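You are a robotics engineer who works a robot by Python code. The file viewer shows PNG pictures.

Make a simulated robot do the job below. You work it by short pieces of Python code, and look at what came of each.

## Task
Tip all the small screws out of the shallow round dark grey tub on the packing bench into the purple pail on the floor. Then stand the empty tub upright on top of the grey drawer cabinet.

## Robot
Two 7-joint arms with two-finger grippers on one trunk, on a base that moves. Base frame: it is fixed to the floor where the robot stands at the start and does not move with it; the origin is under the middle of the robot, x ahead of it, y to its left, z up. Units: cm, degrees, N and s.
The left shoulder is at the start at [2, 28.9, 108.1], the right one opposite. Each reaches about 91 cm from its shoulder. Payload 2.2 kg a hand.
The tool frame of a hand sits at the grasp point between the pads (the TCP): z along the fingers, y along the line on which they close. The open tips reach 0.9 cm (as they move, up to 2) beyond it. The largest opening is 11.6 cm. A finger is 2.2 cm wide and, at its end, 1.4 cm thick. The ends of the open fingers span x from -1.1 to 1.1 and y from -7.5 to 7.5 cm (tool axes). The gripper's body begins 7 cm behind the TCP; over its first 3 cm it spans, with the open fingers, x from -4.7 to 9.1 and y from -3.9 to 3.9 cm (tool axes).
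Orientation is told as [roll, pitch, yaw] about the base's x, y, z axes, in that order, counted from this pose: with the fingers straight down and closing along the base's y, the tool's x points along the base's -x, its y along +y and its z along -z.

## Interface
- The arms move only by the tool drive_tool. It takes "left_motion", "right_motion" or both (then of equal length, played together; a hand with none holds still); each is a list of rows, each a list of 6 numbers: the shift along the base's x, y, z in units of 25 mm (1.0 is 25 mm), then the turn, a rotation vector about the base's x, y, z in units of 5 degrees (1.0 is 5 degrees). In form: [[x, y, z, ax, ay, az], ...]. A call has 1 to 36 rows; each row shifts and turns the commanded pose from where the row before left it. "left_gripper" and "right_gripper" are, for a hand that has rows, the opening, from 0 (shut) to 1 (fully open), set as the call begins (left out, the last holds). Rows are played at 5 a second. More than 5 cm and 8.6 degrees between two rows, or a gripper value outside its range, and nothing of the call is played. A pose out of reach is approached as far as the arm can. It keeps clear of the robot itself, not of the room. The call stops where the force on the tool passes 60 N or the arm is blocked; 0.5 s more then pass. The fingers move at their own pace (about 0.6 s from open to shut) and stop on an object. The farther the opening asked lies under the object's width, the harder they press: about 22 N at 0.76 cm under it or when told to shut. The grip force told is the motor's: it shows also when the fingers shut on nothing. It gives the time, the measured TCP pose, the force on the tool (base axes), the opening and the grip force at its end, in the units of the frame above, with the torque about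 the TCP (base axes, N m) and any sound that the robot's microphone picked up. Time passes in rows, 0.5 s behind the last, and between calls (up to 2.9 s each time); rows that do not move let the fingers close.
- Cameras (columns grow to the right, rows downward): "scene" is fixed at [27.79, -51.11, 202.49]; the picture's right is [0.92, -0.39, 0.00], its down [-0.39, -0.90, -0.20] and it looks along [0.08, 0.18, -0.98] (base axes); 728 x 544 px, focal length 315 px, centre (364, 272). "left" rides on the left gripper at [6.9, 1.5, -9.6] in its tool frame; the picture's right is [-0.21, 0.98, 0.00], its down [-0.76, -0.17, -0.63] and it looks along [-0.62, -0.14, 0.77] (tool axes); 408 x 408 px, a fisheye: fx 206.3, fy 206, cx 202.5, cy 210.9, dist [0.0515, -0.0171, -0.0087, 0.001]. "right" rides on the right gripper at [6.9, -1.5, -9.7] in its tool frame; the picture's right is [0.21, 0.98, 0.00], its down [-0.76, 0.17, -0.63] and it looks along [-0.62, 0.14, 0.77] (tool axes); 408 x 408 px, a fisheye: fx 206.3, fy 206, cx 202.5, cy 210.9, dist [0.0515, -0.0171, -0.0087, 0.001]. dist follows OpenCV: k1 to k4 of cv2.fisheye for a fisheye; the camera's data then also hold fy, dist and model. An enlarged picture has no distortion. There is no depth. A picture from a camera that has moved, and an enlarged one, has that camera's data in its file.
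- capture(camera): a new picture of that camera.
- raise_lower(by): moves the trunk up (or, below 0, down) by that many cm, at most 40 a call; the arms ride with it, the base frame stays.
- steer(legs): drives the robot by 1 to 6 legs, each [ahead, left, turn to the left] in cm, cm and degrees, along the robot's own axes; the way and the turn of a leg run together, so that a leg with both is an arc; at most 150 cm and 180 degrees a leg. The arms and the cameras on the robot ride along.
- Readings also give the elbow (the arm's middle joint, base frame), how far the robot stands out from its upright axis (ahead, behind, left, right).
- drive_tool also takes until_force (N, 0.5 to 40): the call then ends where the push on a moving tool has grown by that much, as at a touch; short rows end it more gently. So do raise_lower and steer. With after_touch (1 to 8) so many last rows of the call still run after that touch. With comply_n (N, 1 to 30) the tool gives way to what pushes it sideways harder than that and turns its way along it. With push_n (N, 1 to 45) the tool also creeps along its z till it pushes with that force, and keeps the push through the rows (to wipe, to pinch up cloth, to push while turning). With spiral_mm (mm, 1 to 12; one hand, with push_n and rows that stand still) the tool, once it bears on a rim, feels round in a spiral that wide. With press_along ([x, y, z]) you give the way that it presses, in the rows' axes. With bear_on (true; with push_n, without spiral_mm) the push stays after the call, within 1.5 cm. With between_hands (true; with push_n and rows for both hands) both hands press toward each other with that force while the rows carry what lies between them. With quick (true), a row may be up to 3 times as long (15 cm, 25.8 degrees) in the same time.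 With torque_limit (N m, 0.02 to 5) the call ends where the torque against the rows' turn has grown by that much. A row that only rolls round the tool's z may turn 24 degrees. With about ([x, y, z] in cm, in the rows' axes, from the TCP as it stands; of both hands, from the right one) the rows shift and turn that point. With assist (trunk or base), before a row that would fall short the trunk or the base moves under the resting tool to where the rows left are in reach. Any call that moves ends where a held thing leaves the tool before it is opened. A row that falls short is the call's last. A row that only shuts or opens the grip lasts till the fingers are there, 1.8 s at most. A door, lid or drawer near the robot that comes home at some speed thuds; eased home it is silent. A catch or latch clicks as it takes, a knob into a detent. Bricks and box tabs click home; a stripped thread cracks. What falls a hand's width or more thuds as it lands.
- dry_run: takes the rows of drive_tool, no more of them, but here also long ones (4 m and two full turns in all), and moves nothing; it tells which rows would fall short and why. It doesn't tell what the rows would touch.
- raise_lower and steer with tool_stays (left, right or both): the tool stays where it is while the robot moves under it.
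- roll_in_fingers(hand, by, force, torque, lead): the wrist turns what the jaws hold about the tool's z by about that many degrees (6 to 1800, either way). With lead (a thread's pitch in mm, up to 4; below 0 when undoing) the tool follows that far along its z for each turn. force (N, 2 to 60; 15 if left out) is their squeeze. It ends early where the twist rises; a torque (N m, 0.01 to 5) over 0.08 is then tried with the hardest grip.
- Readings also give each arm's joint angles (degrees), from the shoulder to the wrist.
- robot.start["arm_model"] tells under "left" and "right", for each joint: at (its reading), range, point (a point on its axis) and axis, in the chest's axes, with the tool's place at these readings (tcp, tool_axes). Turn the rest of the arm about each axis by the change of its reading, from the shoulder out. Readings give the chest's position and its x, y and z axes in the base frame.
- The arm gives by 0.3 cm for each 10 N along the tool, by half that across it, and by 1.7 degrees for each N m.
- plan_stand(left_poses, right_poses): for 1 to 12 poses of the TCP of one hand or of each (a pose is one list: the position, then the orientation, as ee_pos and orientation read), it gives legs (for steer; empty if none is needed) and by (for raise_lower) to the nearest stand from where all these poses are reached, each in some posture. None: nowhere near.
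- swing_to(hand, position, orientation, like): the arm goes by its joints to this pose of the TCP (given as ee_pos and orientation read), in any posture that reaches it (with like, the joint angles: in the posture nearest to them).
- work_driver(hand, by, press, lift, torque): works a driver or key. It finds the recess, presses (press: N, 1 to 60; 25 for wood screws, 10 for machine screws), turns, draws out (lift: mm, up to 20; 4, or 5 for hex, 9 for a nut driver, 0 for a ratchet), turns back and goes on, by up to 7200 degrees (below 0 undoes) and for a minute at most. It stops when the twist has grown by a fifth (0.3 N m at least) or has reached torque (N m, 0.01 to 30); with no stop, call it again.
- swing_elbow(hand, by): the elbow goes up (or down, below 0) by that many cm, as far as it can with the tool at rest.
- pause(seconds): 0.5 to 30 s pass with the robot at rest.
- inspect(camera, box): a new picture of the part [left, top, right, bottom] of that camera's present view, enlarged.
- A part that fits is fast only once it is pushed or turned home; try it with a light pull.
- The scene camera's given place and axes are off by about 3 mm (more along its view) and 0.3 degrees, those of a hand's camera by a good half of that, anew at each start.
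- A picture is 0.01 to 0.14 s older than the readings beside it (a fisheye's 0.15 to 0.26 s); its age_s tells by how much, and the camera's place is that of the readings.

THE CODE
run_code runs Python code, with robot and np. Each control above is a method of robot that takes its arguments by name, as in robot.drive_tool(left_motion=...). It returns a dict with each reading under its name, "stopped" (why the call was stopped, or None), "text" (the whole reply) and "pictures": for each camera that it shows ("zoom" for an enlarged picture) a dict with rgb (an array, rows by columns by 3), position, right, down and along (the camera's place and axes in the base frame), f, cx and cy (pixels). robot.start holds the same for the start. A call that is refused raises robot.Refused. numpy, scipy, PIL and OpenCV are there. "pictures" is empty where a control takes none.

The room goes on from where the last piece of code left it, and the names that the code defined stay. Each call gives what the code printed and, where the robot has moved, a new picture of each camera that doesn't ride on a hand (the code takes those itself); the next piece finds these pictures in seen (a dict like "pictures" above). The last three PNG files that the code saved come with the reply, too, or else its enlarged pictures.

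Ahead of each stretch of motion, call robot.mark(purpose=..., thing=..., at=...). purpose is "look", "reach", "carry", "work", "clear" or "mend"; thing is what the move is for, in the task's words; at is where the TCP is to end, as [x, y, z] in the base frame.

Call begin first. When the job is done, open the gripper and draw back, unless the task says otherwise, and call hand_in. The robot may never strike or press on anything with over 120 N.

Request:
begin()

```text
The code runs in /workdir/runs/start0.
time_s: 0.0
left_ee_pos: [47.41, 0.69, 122.02]
left_orientation: [0.0, 0.0, -0.1]
left_wrist_force: [0.6, 0.2, -0.5]
left_moment: [0.03, 0.04, 0.0]
left_opening: 11.45
left_grasp_force: 0.0
left_joint angles: [154.6, -10.9, 34.6, 61.6, -5.9, -91.4, 35.5]
left_elbow: [19.32, 20.26, 138.9]
right_ee_pos: [41.01, -36.28, 117.6]
right_orientation: [0.1, 0.1, 0.0]
right_wrist_force: [-0.8, -0.1, 0.5]
right_moment: [-0.04, -0.02, 0.02]
right_opening: 11.42
right_grasp_force: 0.1
right_joint angles: [170.0, 37.6, 27.4, 100.2, -38.0, -88.9, 27.8]
right_elbow: [10.23, -50.02, 136.76]
trunk travel left (down, up): [-22.4, 26.6]
robot x, y, heading: [-0.04, -0.23, -0.2]
stands out: [52.8, 30.6, 35.3, 58.6]
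chest position: [0.36, -0.21, 108.05]
chest axes: [[1.0, 0.0, -0.0032], [0.0, 1.0, 0.0027], [0.0032, -0.0027, 1.0]]
at 0 s; pictures: scene
```

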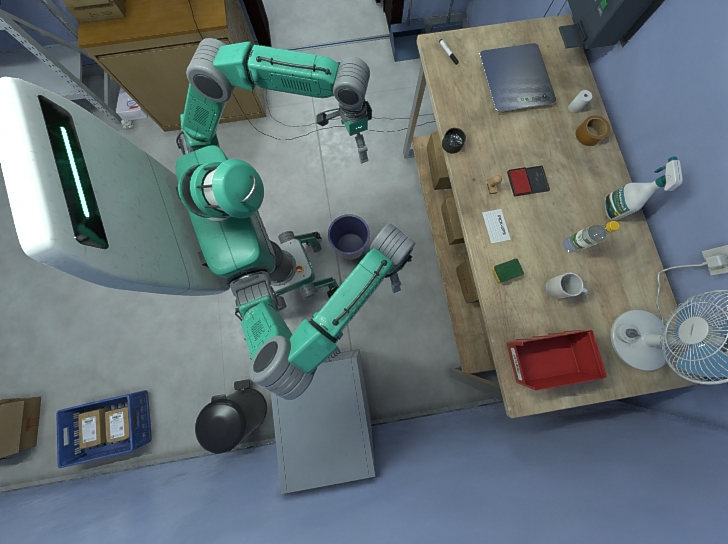

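```python
import cv2, json
from PIL import Image
print(robot.start.keys())
print(robot.start['arm_model'])
for k,v in robot.start['pictures']['scene'].items():
    if k!='rgb': print(k,v)
def save(p,name,scale=1):
    im=Image.fromarray(p['rgb'])
    if scale!=1: im=im.resize((int(im.width*scale),int(im.height*scale)),Image.LANCZOS)
    im.save(name)
z1=robot.inspect(camera='scene',box=[424,110,484,170])['pictures']['zoom']
z2=robot.inspect(camera='scene',box=[290,190,410,300])['pictures']['zoom']
z3=robot.inspect(camera='scene',box=[240,330,420,510])['pictures']['zoom']
for z in (z1,z2,z3):
    print({k:(v if k!='rgb' else v.shape) for k,v in z.items()})
```

```text
dict_keys(['stopped', 'text', 'time_s', 'left_ee_pos', 'left_orientation', 'left_wrist_force', 'left_moment', 'left_opening', 'left_grasp_force', 'left_joint angles', 'left_elbow', 'right_ee_pos', 'right_orientation', 'right_wrist_force', 'right_moment', 'right_opening', 'right_grasp_force', 'right_joint angles', 'right_elbow', 'trunk travel left (down, up)', 'robot x, y, heading', 'stands out', 'chest position', 'chest axes', 'pictures', 'arm_model'])
{'left': {'at': [154.63, -10.87, 34.61, 61.6, -5.91, -91.37, 35.49], 'range': [[-66.0, 170.0], [-23.0, 147.0], [-147.0, 147.0], [2.0, 144.0], [-164.0, 164.0], [-115.0, 115.0], [-172.0, 172.0]], 'point': [[1.65, 21.85, 0.05], [1.65, 29.15, 0.03], [6.22, 27.11, 9.74], [19.05, 20.62, 31.01], [27.91, 14.7, 34.45], [46.5, 1.44, 35.15], [46.53, 1.41, 29.65]], 'axis': [[0.0, -1.0, 0.0027], [-0.9049, 0.0011, 0.4255], [-0.4179, 0.1863, -0.8892], [0.5801, 0.808, -0.1034], [-0.8138, 0.5803, -0.031], [-0.5806, -0.8142, 0.0005], [-0.0054, 0.0045, 1.0]], 'slides': [False, False, False, False, False, False, False], 'tcp': [46.62, 1.34, 14.39], 'tool_axes': [[-1.0, 0.0001, -0.0054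], [0.0001, 1.0, -0.0045], [0.0054, -0.0045, -1.0]]}, 'right': {'at': [170.02, 37.65, 27.37, 100.24, -38.02, -88.91, 27.83], 'range': [[-66.0, 170.0], [-23.0, 147.0], [-147.0, 147.0], [2.0, 144.0], [-164.0, 164.0], [-115.0, 115.0], [-172.0, 172.0]], 'point': [[1.65, -21.28, 0.17], [1.65, -28.57, 0.19], [3.12, -35.22, 8.72], [9.44, -49.59, 29.04], [19.88, -46.24, 31.34], [40.08, -35.58, 30.96], [40.11, -35.6, 25.46]], 'axis': [[0.0, -1.0, 0.0027], [0.9854, -0.0005, -0.1701], [0.1347, -0.6087, 0.7819], [-0.3607, 0.7048, 0.6108], [0.8843, 0.4667, -0.0163], [0.4669, -0.8843, 0.0063], [0.0053, -0.0043, -1.0]], 'slides': [False, False, False, False, False, False, False], 'tcp': [40.19, -35.67, 10.2], 'tool_axes': [[-1.0, 0.0, -0.0053], [0.0001, 1.0, -0.0043], [0.0053, -0.0043, -1.0]]}}
position [ 27.79 -51.11 202.49]
right [ 0.9192 -0.3937  0.    ]
down [-0.3859 -0.901  -0.1983]
along [ 0.0781  0.1823 -0.9801]
f 314.7
cx 364.0
cy 272.0
age_s 0.076
{'position': array([ 27.79, -51.11, 202.49]), 'right': array([ 0.9192, -0.3937,  0.    ]), 'down': array([-0.3859, -0.901 , -0.1983]), 'along': array([ 0.0781,  0.1823, -0.9801]), 'f': 2853.1, 'cx': -452.0, 'cy': 1468.8, 'age_s': 0.076, 'rgb': (544, 728, 3)}
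{'position': array([ 27.79, -51.11, 202.49]), 'right': array([ 0.9192, -0.3937,  0.    ]), 'down': array([-0.3859, -0.901 , -0.1983]), 'along': array([ 0.0781,  0.1823, -0.9801]), 'f': 1556.3, 'cx': 433.2, 'cy': 405.5, 'age_s': 0.076, 'rgb': (544, 728, 3)}
{'position': array([ 27.79, -51.11, 202.49]), 'right': array([ 0.9192, -0.3937,  0.    ]), 'down': array([-0.3859, -0.901 , -0.1983]), 'along': array([ 0.0781,  0.1823, -0.9801]), 'f': 951.0, 'cx': 466.8, 'cy': -175.3, 'age_s': 0.076, 'rgb': (544, 728, 3)}
at 0 s; pictures: 002_zoom.png, 003_zoom.png, 004_zoom.png
```

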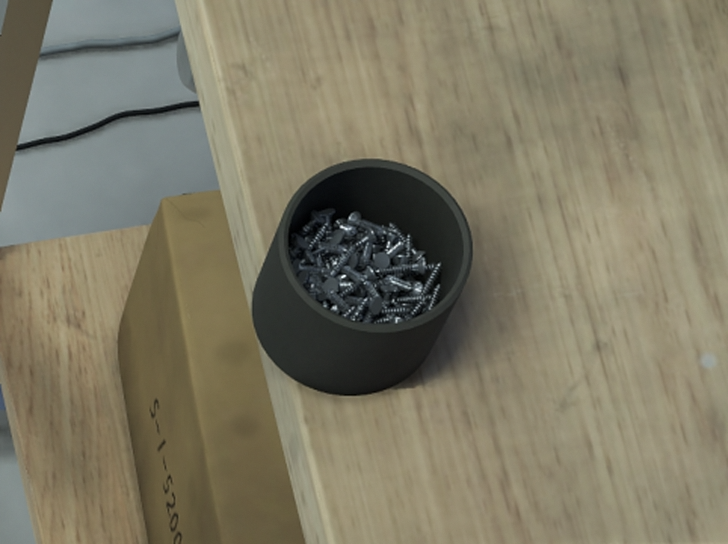

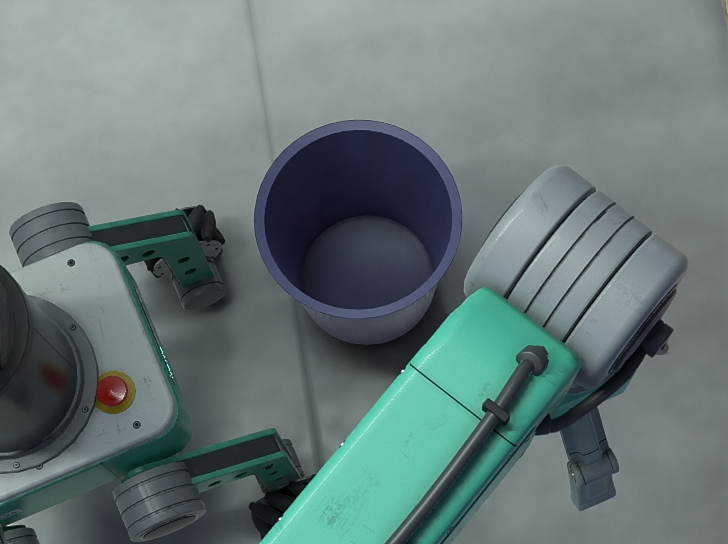

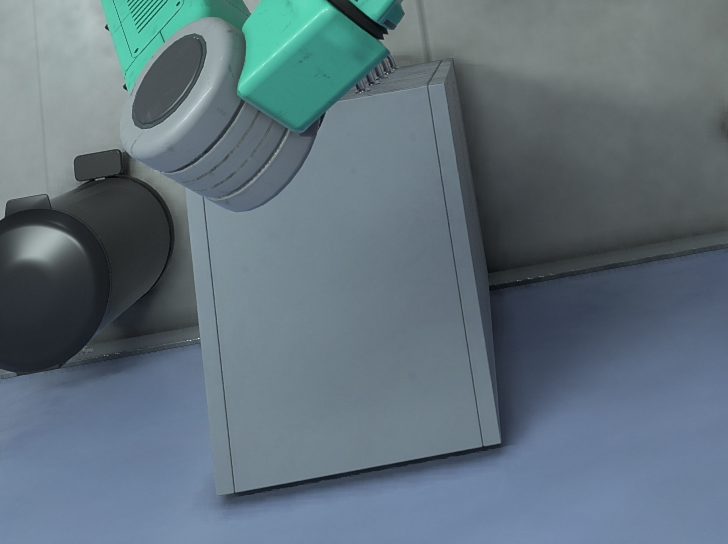

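```python
S0=robot.start['pictures']['scene']
L0=robot.capture(camera='left')['pictures']['left']
R0=robot.capture(camera='right')['pictures']['right']
for z in (L0,R0):
    print({k:(v if k!='rgb' else v.shape) for k,v in z.items()})
save(L0,'L0.png',2); save(R0,'R0.png',2); save(S0,'S0.png',2)
```

```text
{'position': array([ 40.35,   2.36, 131.69]), 'right': array([ 2.148e-01,  9.767e-01, -1.000e-04]), 'down': array([ 0.7571, -0.1664,  0.6318]), 'along': array([ 0.617 , -0.1358, -0.7752]), 'f': 206.3, 'cx': 202.5, 'cy': 210.9, 'fy': 206.0, 'dist': array([ 0.0515, -0.0171, -0.0087,  0.001 ]), 'model': 'fisheye', 'age_s': 0.176, 'rgb': (408, 408, 3)}
{'position': array([ 34.11, -37.6 , 127.29]), 'right': array([-2.157e-01,  9.765e-01,  8.000e-04]), 'down': array([0.7572, 0.1667, 0.6316]), 'along': array([ 0.6165,  0.1368, -0.7753]), 'f': 206.3, 'cx': 202.5, 'cy': 210.9, 'fy': 206.0, 'dist': array([ 0.0515, -0.0171, -0.0087,  0.001 ]), 'model': 'fisheye', 'age_s': 0.236, 'rgb': (408, 408, 3)}
at 0 s; pictures: L0.png, R0.png, S0.png
```

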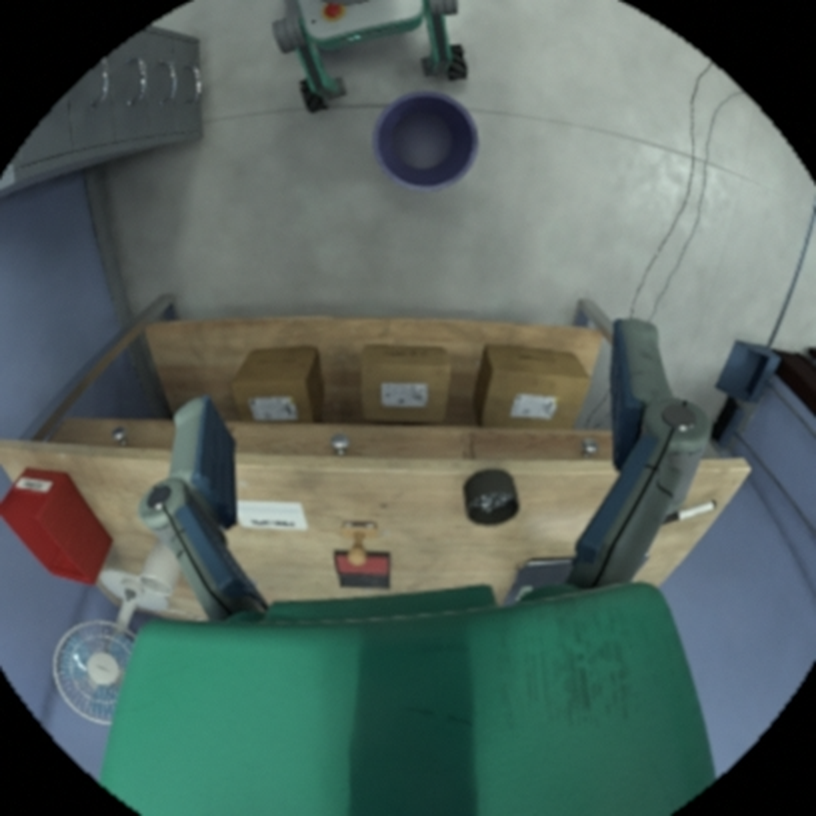

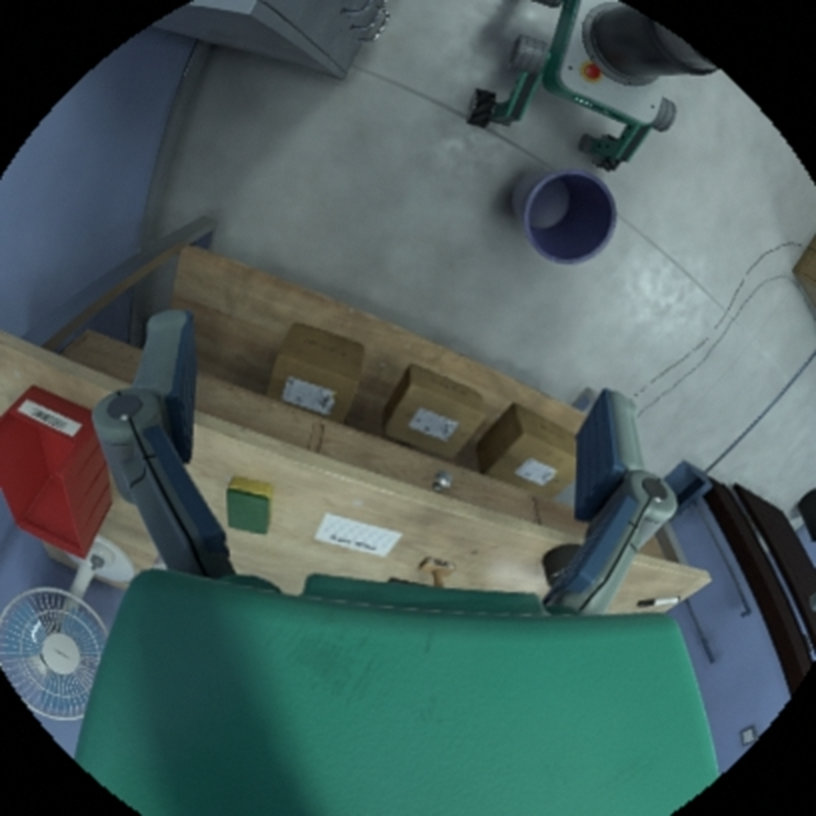

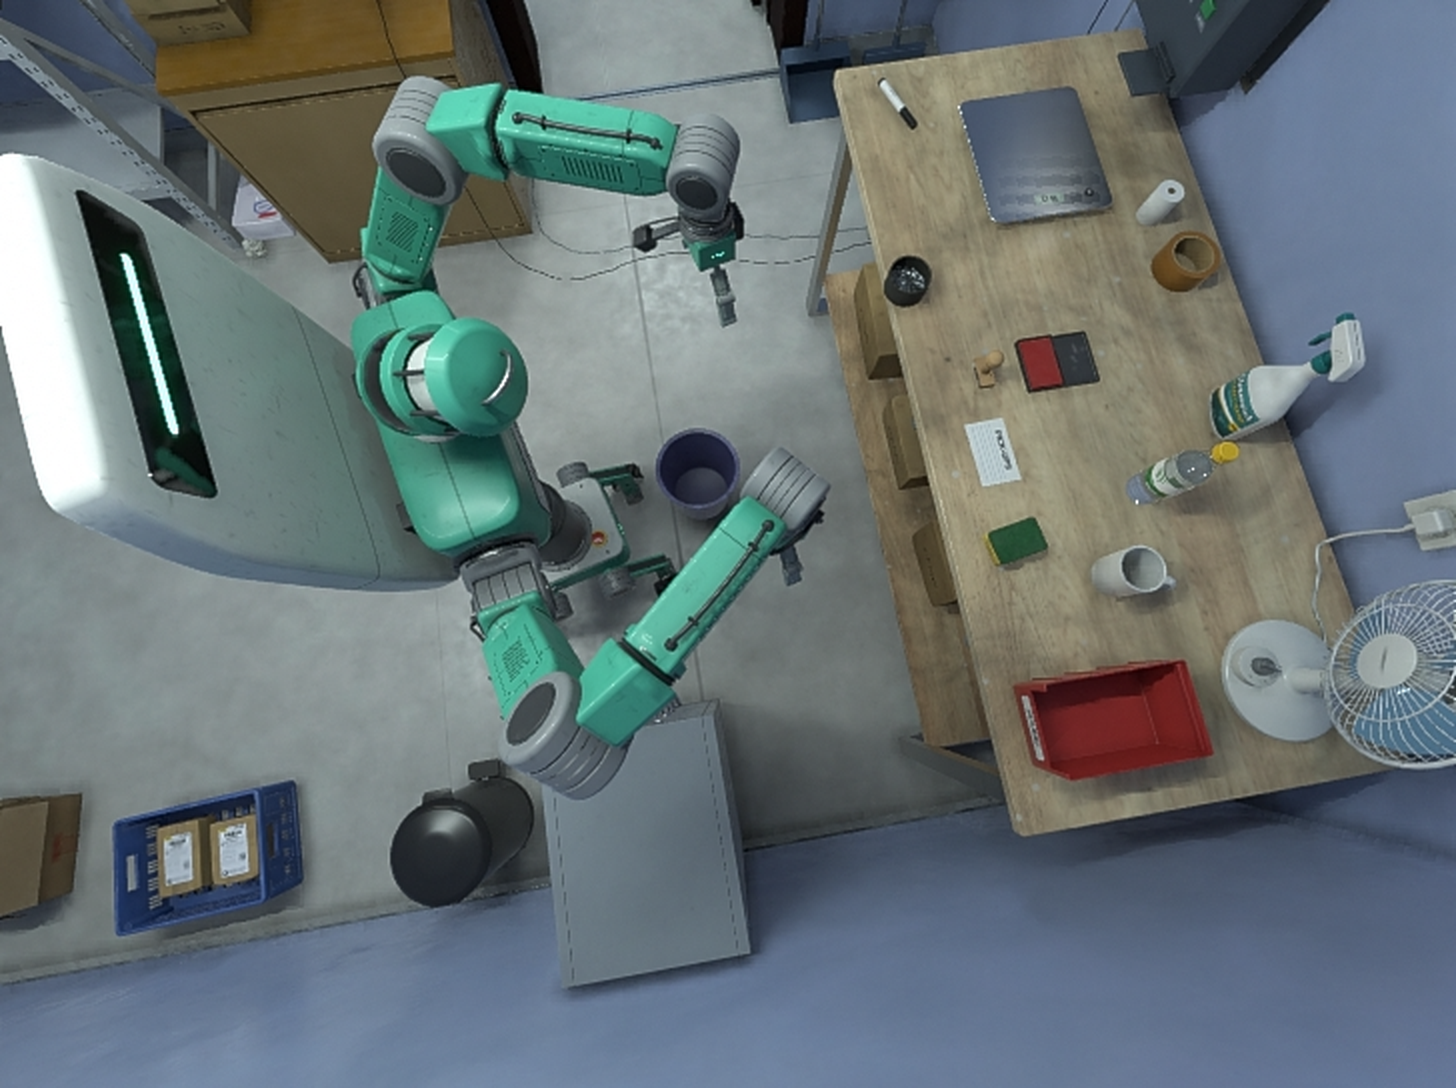

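```python
lz_tub=robot.inspect(camera='left',box=[220,225,272,273])['pictures']['zoom']
lz_pail=robot.inspect(camera='left',box=[175,32,251,108])['pictures']['zoom']
rz_pail=robot.inspect(camera='right',box=[245,70,321,146])['pictures']['zoom']
for z in (lz_tub,lz_pail,rz_pail):
    print({k:(v if k!='rgb' else v.shape) for k,v in z.items()})
save(lz_tub,'a.png',2); save(lz_pail,'b.png',2); save(rz_pail,'c.png',2)
```

```text
{'position': array([ 40.35,   2.36, 131.69]), 'right': array([ 2.148e-01,  9.767e-01, -1.000e-04]), 'down': array([ 0.7571, -0.1664,  0.6318]), 'along': array([ 0.617 , -0.1358, -0.7752]), 'f': 1494.5, 'cx': -127.3, 'cy': -86.8, 'age_s': 0.176, 'rgb': (408, 408, 3)}
{'position': array([ 40.35,   2.36, 131.69]), 'right': array([ 2.148e-01,  9.767e-01, -1.000e-04]), 'down': array([ 0.7571, -0.1664,  0.6318]), 'along': array([ 0.617 , -0.1358, -0.7752]), 'f': 656.2, 'cx': 158.1, 'cy': 761.6, 'age_s': 0.176, 'rgb': (408, 408, 3)}
{'position': array([ 34.11, -37.6 , 127.29]), 'right': array([-2.157e-01,  9.765e-01,  8.000e-04]), 'down': array([0.7572, 0.1667, 0.6316]), 'along': array([ 0.6165,  0.1368, -0.7753]), 'f': 702.9, 'cx': -139.9, 'cy': 638.6, 'age_s': 0.236, 'rgb': (408, 408, 3)}
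at 0 s; pictures: a.png, b.png, c.png
```

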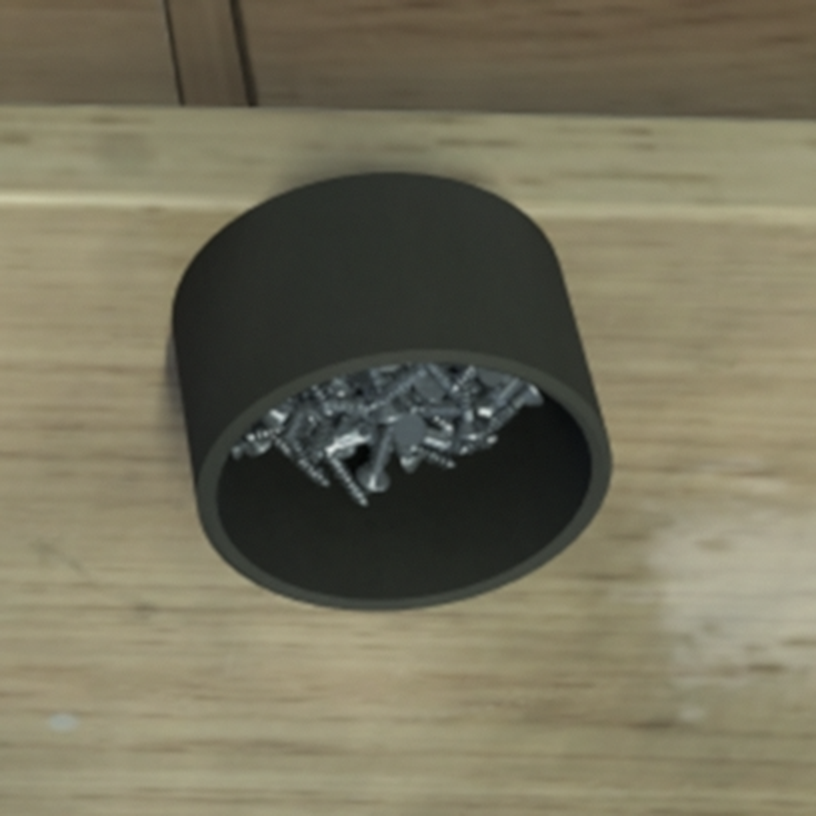

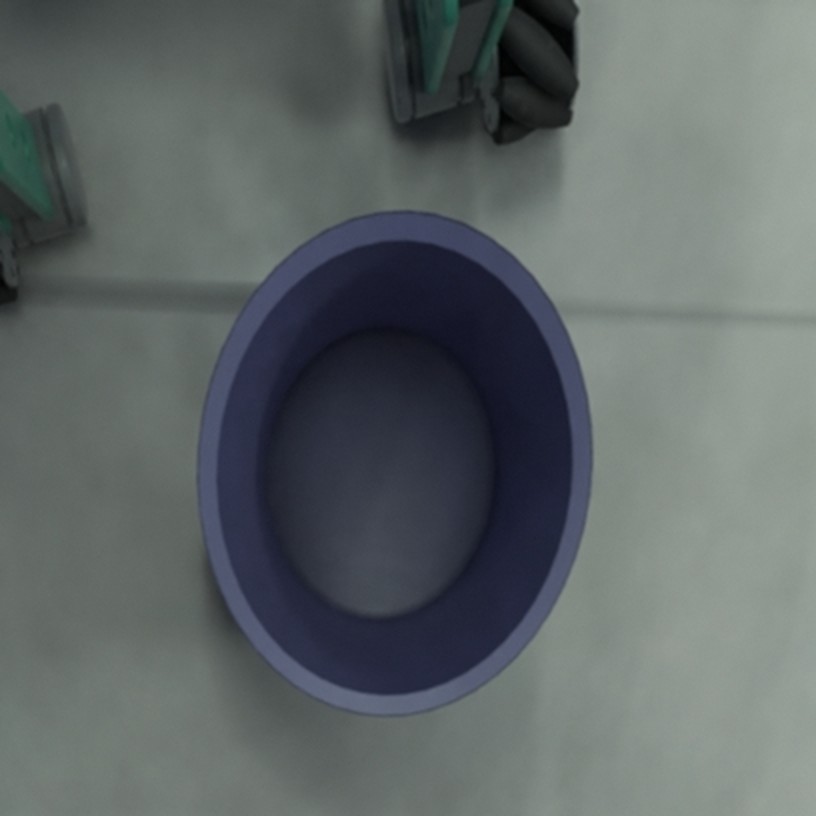

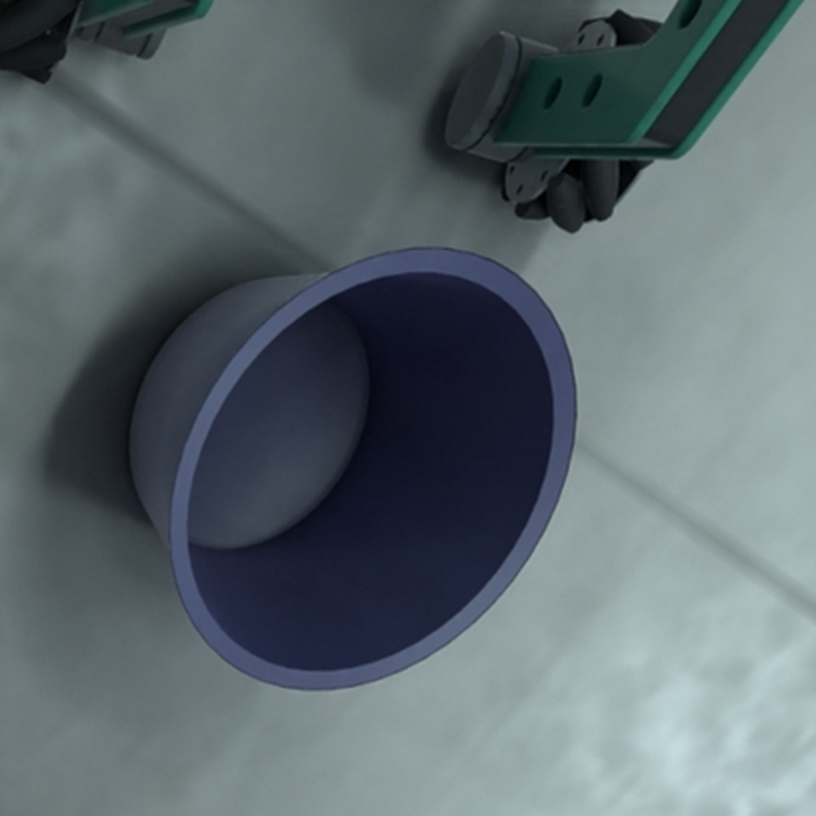

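```python
from scipy.optimize import least_squares
from scipy.spatial.transform import Rotation as Rot
def ray(p,u,v):
    if p.get('model')=='fisheye':
        K=np.array([[p['f'],0,p['cx']],[0,p['fy'],p['cy']],[0,0,1]])
        x=(u-p['cx'])/p['f']; y=(v-p['cy'])/p['fy']
        rd=np.hypot(x,y); k=p['dist']; th=rd
        for _ in range(30): th=rd/(1+k[0]*th**2+k[1]*th**4+k[2]*th**6+k[3]*th**8)
        d=np.sin(th)*(x/rd*p['right']+y/rd*p['down'])+np.cos(th)*p['along']
    else:
        d=(u-p['cx'])/p['f']*p['right']+(v-p['cy'])/p['f']*p['down']+p['along']
    return np.array(p['position'],float), d/np.linalg.norm(d)
def onz(p,u,v,z):
    o,d=ray(p,u,v); return o+d*(z-o[2])/d[2]
def proj(p,X):
    X=np.atleast_2d(X)-p['position']
    x=X@p['right'];y=X@p['down'];z=X@p['along']
    if p.get('model')=='fisheye':
        r=np.hypot(x,y); th=np.arctan2(r,z);k=p['dist']
        rd=th*(1+k[0]*th**2+k[1]*th**4+k[2]*th**6+k[3]*th**8)
        return np.c_[p['cx']+p['f']*rd*x/r,p['cy']+p['fy']*rd*y/r]
    return np.c_[p['cx']+p['f']*x/z,p['cy']+p['f']*y/z]
def tri(obs):
    A=np.zeros((3,3));b=np.zeros(3);rs=[]
    for p,u,v in obs:
        o,d=ray(p,u,v);M=np.eye(3)-np.outer(d,d);A+=M;b+=M@o;rs.append((o,M))
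    X=np.linalg.solve(A,b)
    return X,[np.linalg.norm(M@(X-o)) for o,M in rs]
def fitcircle(sets,x0):
    def res(x):
        r=[]
        for p,pts in sets:
            for u,v in pts:
                P=onz(p,u,v,x[2]); r.append(np.hypot(*(P[:2]-x[:2]))-x[3])
        return r
    s=least_squares(res,x0); return s.x,np.abs(s.fun).max()
h=lambda L:[(a/2,b/2) for a,b in L]
tub_s=[(370,159),(472,250),(378,332),(279,243),(305,183),(445,190),(443,307),(305,297)]
tub_l=h([(197,497),(420,349),(611,463),(380,610),(280,384),(550,373),(540,565),(250,575)])
print('tub rim',fitcircle([(z1,tub_s),(lz_tub,tub_l)],[85,5,85,4]))
p_s=[(358,120),(462,220),(358,318),(254,220)]
p_l=h([(405,210),(592,460),(385,716),(197,475)])
p_r=h([(435,247),(576,410),(320,690),(169,535)])
print('pail rim',fitcircle([(z2,p_s),(lz_pail,p_l),(rz_pail,p_r)],[40,0,25,11]))
print('pail rim SL',fitcircle([(z2,p_s),(lz_pail,p_l)],[40,0,25,11]))
print('pail rim LR',fitcircle([(rz_pail,p_r),(lz_pail,p_l)],[40,0,25,11]))
tb_s=[(252,310),(262,345),(290,378),(345,395),(390,385),(420,362)]
tb_l=h([(172,320),(200,250),(280,196),(390,172),(480,188),(545,235)])
print('tub bottom',fitcircle([(z1,tb_s),(lz_tub,tb_l)],[85,5,80,4]))
print('spot',tri([(z1,708,360),(lz_tub,31,361)]))
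print('bench corner',tri([(S0,418,35),(L0,374,235),(R0,355,289)]))
```

```text
tub rim (array([90.16443896,  4.62631716, 93.40482625,  4.11360661]), np.float64(0.3944980063823129))
pail rim (array([42.67657083,  6.74101279, 25.08960469, 12.47981637]), np.float64(0.4379728507613052))
pail rim SL (array([42.92146122,  6.86410014, 23.74723275, 12.57797401]), np.float64(0.25423537286217446))
pail rim LR (array([42.68218231,  6.84135671, 25.46213557, 12.48782465]), np.float64(0.34483156499502776))
tub bottom (array([-206.58104033, -327.9388948 ,  133.90071144,  410.84861486]), np.float64(0.8901209747481857))
spot (array([104.00479158,  -3.85351128,  88.43529647]), [np.float64(0.2448898944458471), np.float64(0.24488989444583859)])
bench corner (array([100.32226652,  57.89894022,  88.10474658]), [np.float64(0.18854296712599997), np.float64(0.8133796294882), np.float64(0.7757260346184388)])
at 0 s; pictures: none, as the robot has not moved
```

```python
rz_cab=robot.inspect(camera='right',box=[75,0,205,70])['pictures']['zoom']
lz_cab=robot.inspect(camera='left',box=[0,10,110,110])['pictures']['zoom']
for z in (rz_cab,lz_cab):
    print({k:(v if k!='rgb' else v.shape) for k,v in z.items()})
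save(rz_cab,'a.png',2); save(lz_cab,'b.png',2)
im=Image.new('RGB',(1200,1100))
im.paste(Image.fromarray(R0['rgb'][0:60,60:210]).resize((1200,480),Image.BICUBIC),(0,0))
im.paste(Image.fromarray(L0['rgb'][0:120,0:120]).resize((600,600),Image.BICUBIC),(0,500))
im.save('c.png')
```

```text
{'position': array([ 34.11, -37.6 , 127.29]), 'right': array([-2.157e-01,  9.765e-01,  8.000e-04]), 'down': array([0.7572, 0.1667, 0.6316]), 'along': array([ 0.6165,  0.1368, -0.7753]), 'f': 188.6, 'cx': 404.3, 'cy': 404.3, 'age_s': 0.236, 'rgb': (408, 408, 3)}
{'position': array([ 40.35,   2.36, 131.69]), 'right': array([ 2.148e-01,  9.767e-01, -1.000e-04]), 'down': array([ 0.7571, -0.1664,  0.6318]), 'along': array([ 0.617 , -0.1358, -0.7752]), 'f': 250.5, 'cx': 537.0, 'cy': 537.0, 'age_s': 0.176, 'rgb': (408, 408, 3)}
at 0 s; pictures: a.png, b.png, c.png
```

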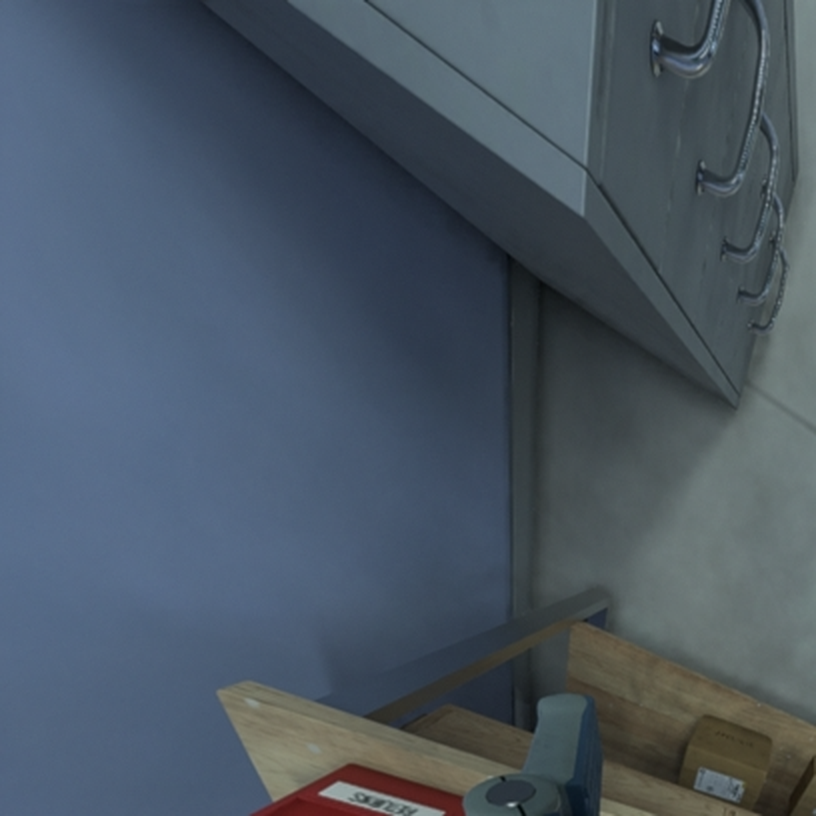

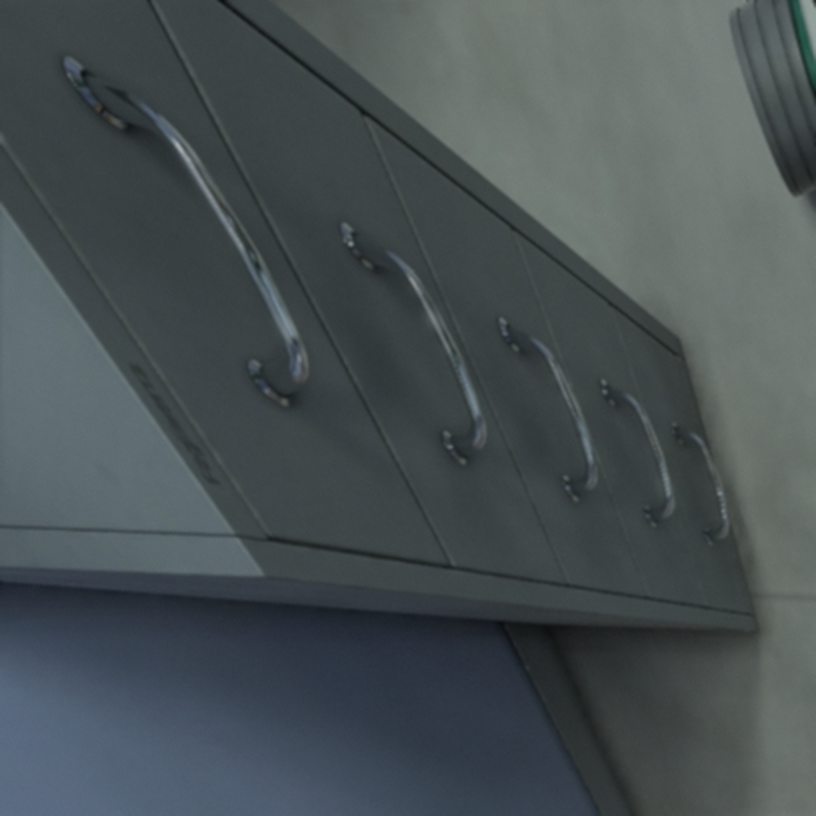

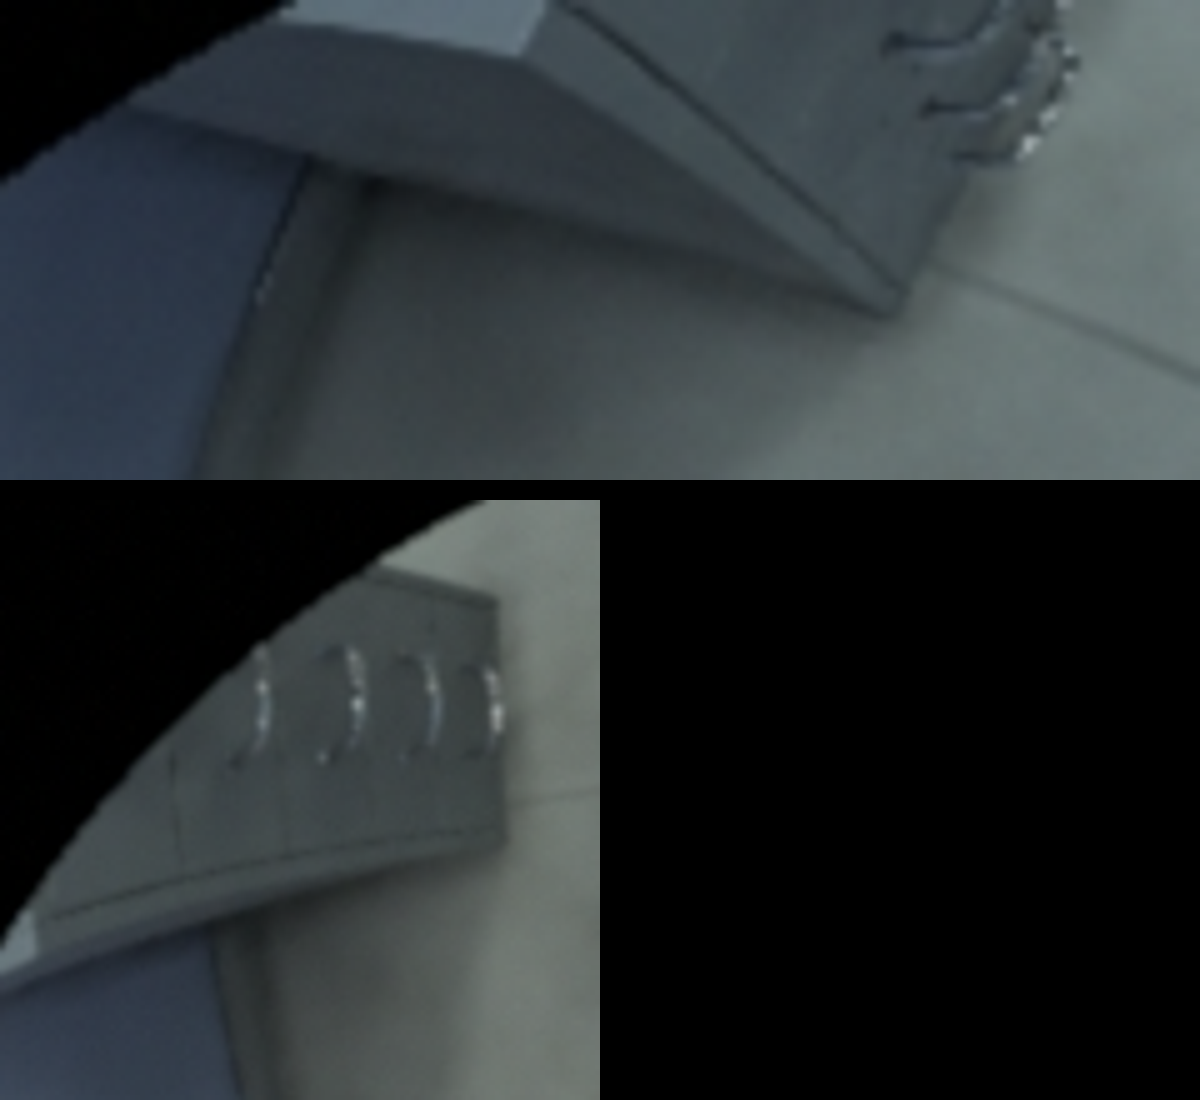

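```python
c1=tri([(z3,443,83),(rz_cab,292,108),(lz_cab,132,288)]);print('cab top corner',c1)
print(tri([(z3,428,85),(rz_cab,293,84),(lz_cab,118,268)]))
print('cab bottom',tri([(z3,453,60),(rz_cab,368,204),(lz_cab,378,316)]))
zc=c1[0][2]
for uv in [(443,83),(501,443),(217,495),(187,195)]: print(onz(z3,*uv,zc))
print('bench')
for uv in [(418,35),(510,417),(573,15),(690,386)]: print(onz(S0,*uv,88.2))
print('wall')
for uv in [(0,487),(270,441),(380,421),(500,400)]: print(onz(S0,*uv,0))
print('wood cabinet, floor')
for uv in [(165,130),(266,116)]: print(onz(S0,*uv,0))
print('bin',onz(S0,243,384,0),onz(S0,245,410,0))
print('wheels',onz(z2,222,240,3),onz(z2,310,485,3))
for z in (86.5,87,87.5,88,88.5):
    for p,pts in ((z1,tb_s),(lz_tub,tb_l)):
        P=np.array([onz(p,u,v,z) for u,v in pts])
        s=least_squares(lambda x:np.hypot(P[:,0]-x[0],P[:,1]-x[1])-x[2],[90,4,4]);print(z,s.x.round(2),end=' | ')
    print()
for z in (93,93.5,94,94.5):
    for p,pts in ((z1,tub_s),(lz_tub,tub_l)):
        P=np.array([onz(p,u,v,z) for u,v in pts])
        s=least_squares(lambda x:np.hypot(P[:,0]-x[0],P[:,1]-x[1])-x[2],[90,4,4]);print(z,s.x.round(2),end=' | ')
    print()
```

```text
cab top corner (array([ 21.70379671, -57.45188662,  77.56843108]), [np.float64(0.07979991250154955), np.float64(0.0960351876582933), np.float64(0.03095461675328157)])
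(array([ 19.72996075, -56.92246714,  77.64458674]), [np.float64(0.21132583349316614), np.float64(0.1846760222363489), np.float64(0.1025696922456202)])
cab bottom (array([ 21.59364981, -57.87037729,  -0.19210856]), [np.float64(0.18681286074311065), np.float64(0.39870176793009826), np.float64(0.2236649091163859)])
[ 21.78314098 -57.4610344   77.56843108]
[ 12.04963983 -98.15446192  77.56843108]
[-20.77264931 -90.07944362  77.56843108]
[-12.68881475 -57.33625765  77.56843108]
bench
[100.21487684  58.02447213  88.2       ]
[ 62.64252661 -95.42919847  88.2       ]
[167.99991239  40.61674841  88.2       ]
[ 124.54207907 -111.07512386   88.2       ]
wall
[-198.87111533  -47.09470818    0.        ]
[-47.44056689 -85.3910988    0.        ]
[  16.87789593 -100.94308003    0.        ]
[  88.56618218 -118.74502862    0.        ]
wood cabinet, floor
[-47.01696949 139.37218189   0.        ]
[ 23.92037671 121.46703481   0.        ]
bin [-51.74057671 -48.60188819   0.        ] [-55.46109823 -63.24113975   0.        ]
wheels [26.62427055 17.85601659  3.        ] [ 24.89330577 -17.37769683   3.        ]
86.5 [91.04  5.31  4.11] | 86.5 [92.94  5.05  4.34] | 
87 [90.77  5.07  4.1 ] | 87 [92.36  5.02  4.29] | 
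87.5 [90.5   4.82  4.08] | 87.5 [91.78  4.99  4.24] | 
88 [90.23  4.58  4.06] | 88 [91.2   4.97  4.19] | 
88.5 [89.95  4.34  4.04] | 88.5 [90.62  4.94  4.15] | 
93 [90.22  4.54  4.1 ] | 93 [90.87  4.95  4.17] | 
93.5 [89.93  4.28  4.08] | 93.5 [90.22  4.92  4.12] | 
94 [89.65  4.03  4.07] | 94 [89.57  4.89  4.06] | 
94.5 [89.36  3.78  4.05] | 94.5 [88.92  4.85  4.01] |
at 0 s; pictures: none, as the robot has not moved
```

```python
zh=robot.inspect(camera='scene',box=[305,55,395,170])['pictures']['zoom']
lz_base=robot.inspect(camera='left',box=[130,0,245,100])['pictures']['zoom']
rz_base=robot.inspect(camera='right',box=[225,0,345,135])['pictures']['zoom']
save(zh,'a.png',1.5); save(lz_base,'b.png',2); save(rz_base,'c.png',2)
```

```text
at 0 s; pictures: a.png, b.png, c.png
```

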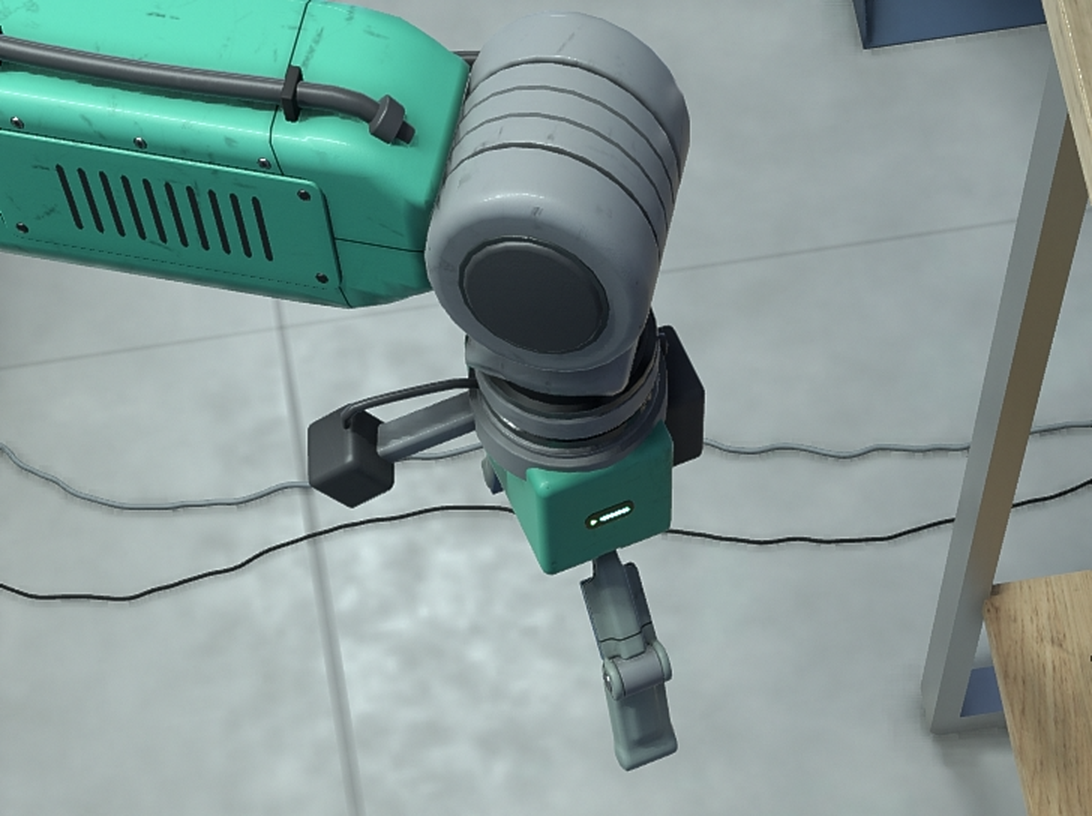

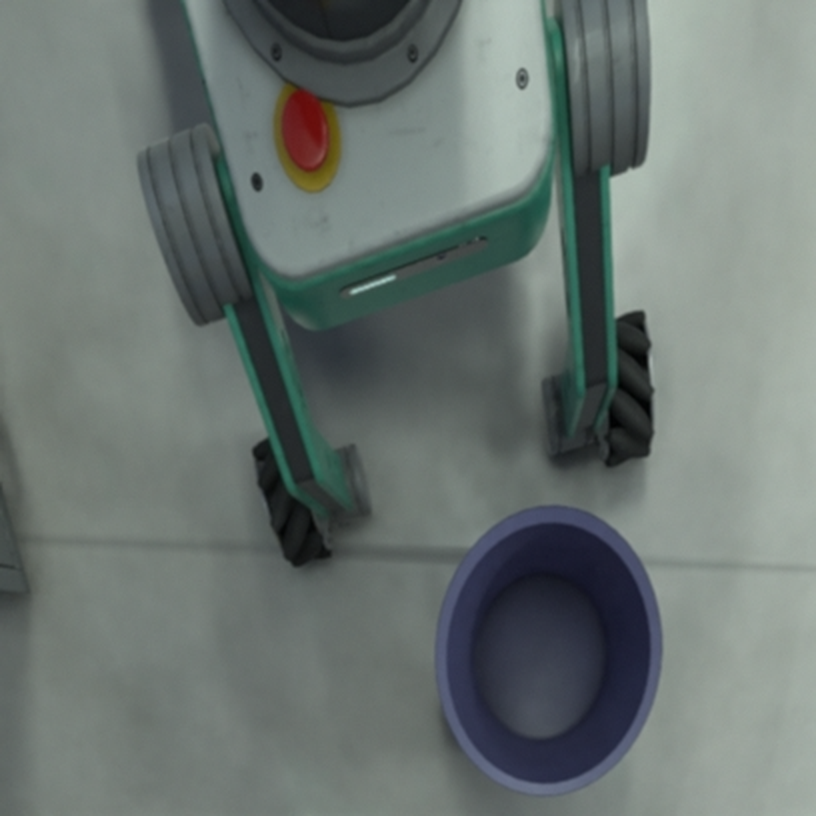

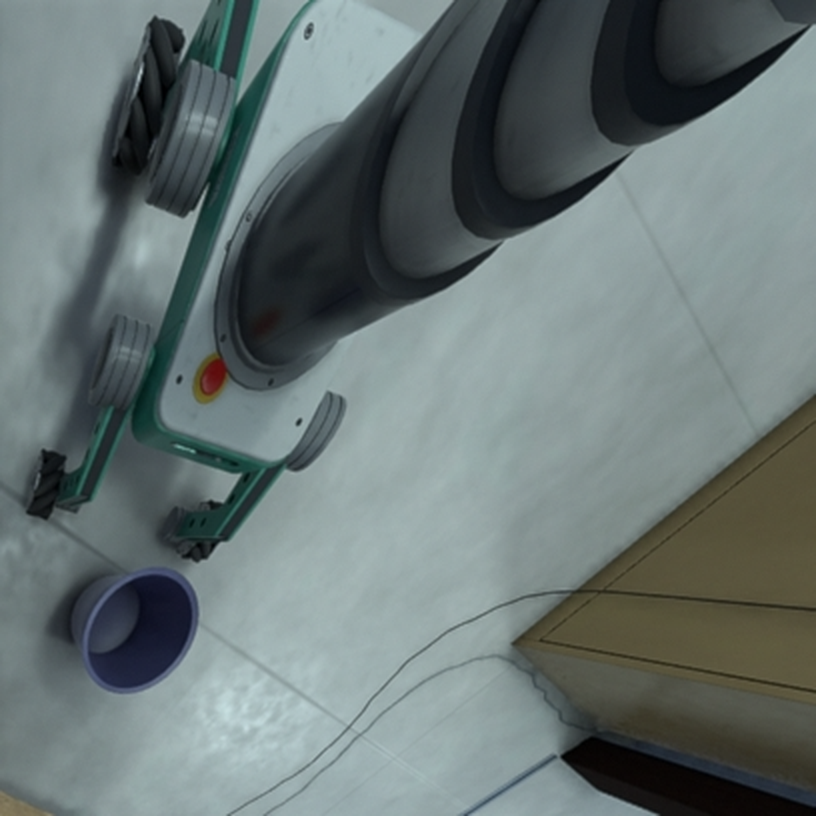

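```python
print('L wheel front outer',onz(lz_base,325,228,6),'inner',onz(lz_base,304,233,6),'rear',onz(lz_base,322,156,6))
print('R wheel front outer',onz(lz_base,146,283,6),'inner',onz(lz_base,165,277,6))
print('L knee',tri([(lz_base,307,191),(rz_base,112,271),(z2,183,209)]))
print('R knee',tri([(lz_base,146,244),(rz_base,40,250)]))
print('button',tri([(lz_base,152,64),(rz_base,107,188),(z2,112,390)]))
print('rear wheel',onz(rz_base,78,9,6))
print('pail bottom', [onz(z2,u,v,0).round(1) for u,v in [(365,344),(320,325),(415,325)]], onz(rz_pail,65,220,0))
print('camera cube px', proj(zh,L0['position'])*1.5, proj(zh,np.array(robot.start['left_ee_pos']))*1.5)
for uv in [(352,506),(393,478),(307,482),(307,428),(345,405)]:
    print(uv,[onz(zh,uv[0]/1.5,uv[1]/1.5,z).round(1) for z in (131,132.5,134)])
AM=robot.start['arm_model']
def fk(hand,q):
    m=AM[hand];R=np.eye(3);t=np.zeros(3);pts=[]
    for i in range(7):
        p=np.array(m['point'][i]);a=np.array(m['axis'][i]);a=a/np.linalg.norm(a)
        pts.append(R@p+t)
        Ri=Rot.from_rotvec(a*np.radians(q[i]-m['at'][i])).as_matrix()
        t=t+R@(p-Ri@p);R=R@Ri
    return R@np.array(m['tcp'])+t, R@np.array(m['tool_axes']).T, np.array(pts)
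print(fk('left',AM['left']['at']))
print(fk('left',[0,0,0,2,0,0,0]))
R_0=np.diag([-1.,1,-1])
def ori2R(o): return Rot.from_euler('xyz',o,degrees=True).as_matrix()@R_0
def R2ori(R): return Rot.from_matrix(R@R_0.T).as_euler('xyz',degrees=True)
print(robot.plan_stand(left_poses=[[90.5,4.7,91,0,-45,-14]])['text'])
print(robot.plan_stand(right_poses=[[90.5,4.7,91,0,-45,0]])['text'])
```

```text
L wheel front outer [27.52847625 22.41667288  6.        ] inner [27.28618451 17.597881    6.        ] rear [16.80665162 22.79699294  6.        ]
R wheel front outer [ 27.44125621 -21.39304936   6.        ] inner [ 27.42373816 -16.4522783    6.        ]
L knee (array([23.57813933, 16.83908447, 22.12561818]), [np.float64(0.11536013704726368), np.float64(0.1854039587355837), np.float64(0.266454232272302)])
R knee (array([ 24.15264877, -15.43737312,  25.87966321]), [np.float64(0.006651288915617959), np.float64(0.006651288915621664)])
button (array([ 9.59383011, -5.48234333, 39.81076333]), [np.float64(0.16743142600026764), np.float64(0.38191729461158136), np.float64(0.39147337482538525)])
rear wheel [-28.30275303 -21.530428     6.        ]
pail bottom [array([38.8, -2.1,  0. ]), array([34.3,  2.7,  0. ]), array([46. , -2.4,  0. ])] [45.46394503 -1.97611459  0.        ]
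camera cube px [[380.37207766 453.28947214]] [[586.67275208 588.22725314]]
(352, 506) [array([ 38.7,   1.3, 131. ]), array([ 38.5,   0.2, 132.5]), array([ 38.3,  -0.9, 134. ])]
(393, 478) [array([ 40.5,   1.8, 131. ]), array([ 40.3,   0.7, 132.5]), array([ 40. ,  -0.4, 134. ])]
(307, 482) [array([ 37.6,   2.8, 131. ]), array([ 37.4,   1.7, 132.5]), array([ 37.2,   0.6, 134. ])]
(307, 428) [array([ 38.4,   4.9, 131. ]), array([ 38.2,   3.7, 132.5]), array([ 38. ,   2.6, 134. ])]
(345, 405) [array([ 40. ,   5.2, 131. ]), array([ 39.8,   4.1, 132.5]), array([ 39.5,   2.9, 134. ])]
(array([46.62,  1.34, 14.39]), array([[-1.0e+00,  1.0e-04,  5.4e-03],
       [ 1.0e-04,  1.0e+00, -4.5e-03],
       [-5.4e-03, -4.5e-03, -1.0e+00]]), array([[1.650e+00, 2.185e+01, 5.000e-02],
       [1.650e+00, 2.915e+01, 3.000e-02],
       [6.220e+00, 2.711e+01, 9.740e+00],
       [1.905e+01, 2.062e+01, 3.101e+01],
       [2.791e+01, 1.470e+01, 3.445e+01],
       [4.650e+01, 1.440e+00, 3.515e+01],
       [4.653e+01, 1.410e+00, 2.965e+01]]))
(array([ 5.57451416e-02,  2.88836859e+01, -9.08162889e+01]), array([[-9.99515498e-01,  2.49984425e-06, -3.15900493e-02],
       [ 1.15186010e-04,  1.00000622e+00, -2.79600411e-03],
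       [ 3.15899807e-02, -2.79797869e-03, -9.99521716e-01]]), array([[ 1.65000000e+00,  2.18500000e+01,  5.00000000e-02],
       [ 1.64987575e+00,  2.91500015e+01,  3.05520283e-02],
       [ 1.67934081e+00,  2.91142187e+01, -1.08932043e+01],
       [-1.35609472e+00,  2.90429939e+01, -3.63867909e+01],
       [ 1.42860757e+00,  2.90136684e+01, -4.72322587e+01],
       [ 7.00673823e-01,  2.89471615e+01, -7.00658171e+01],
       [ 5.30218583e-01,  2.89276830e+01, -7.55633043e+01]]))
legs: [[7.5, -15.0, 0.0], [0.0, 0.0, -30.0]]
by: 0.0
legs: [[15.0, -7.5, 0.0], [0.0, 0.0, 30.0]]
by: 0.0
at 0 s; pictures: scene
```

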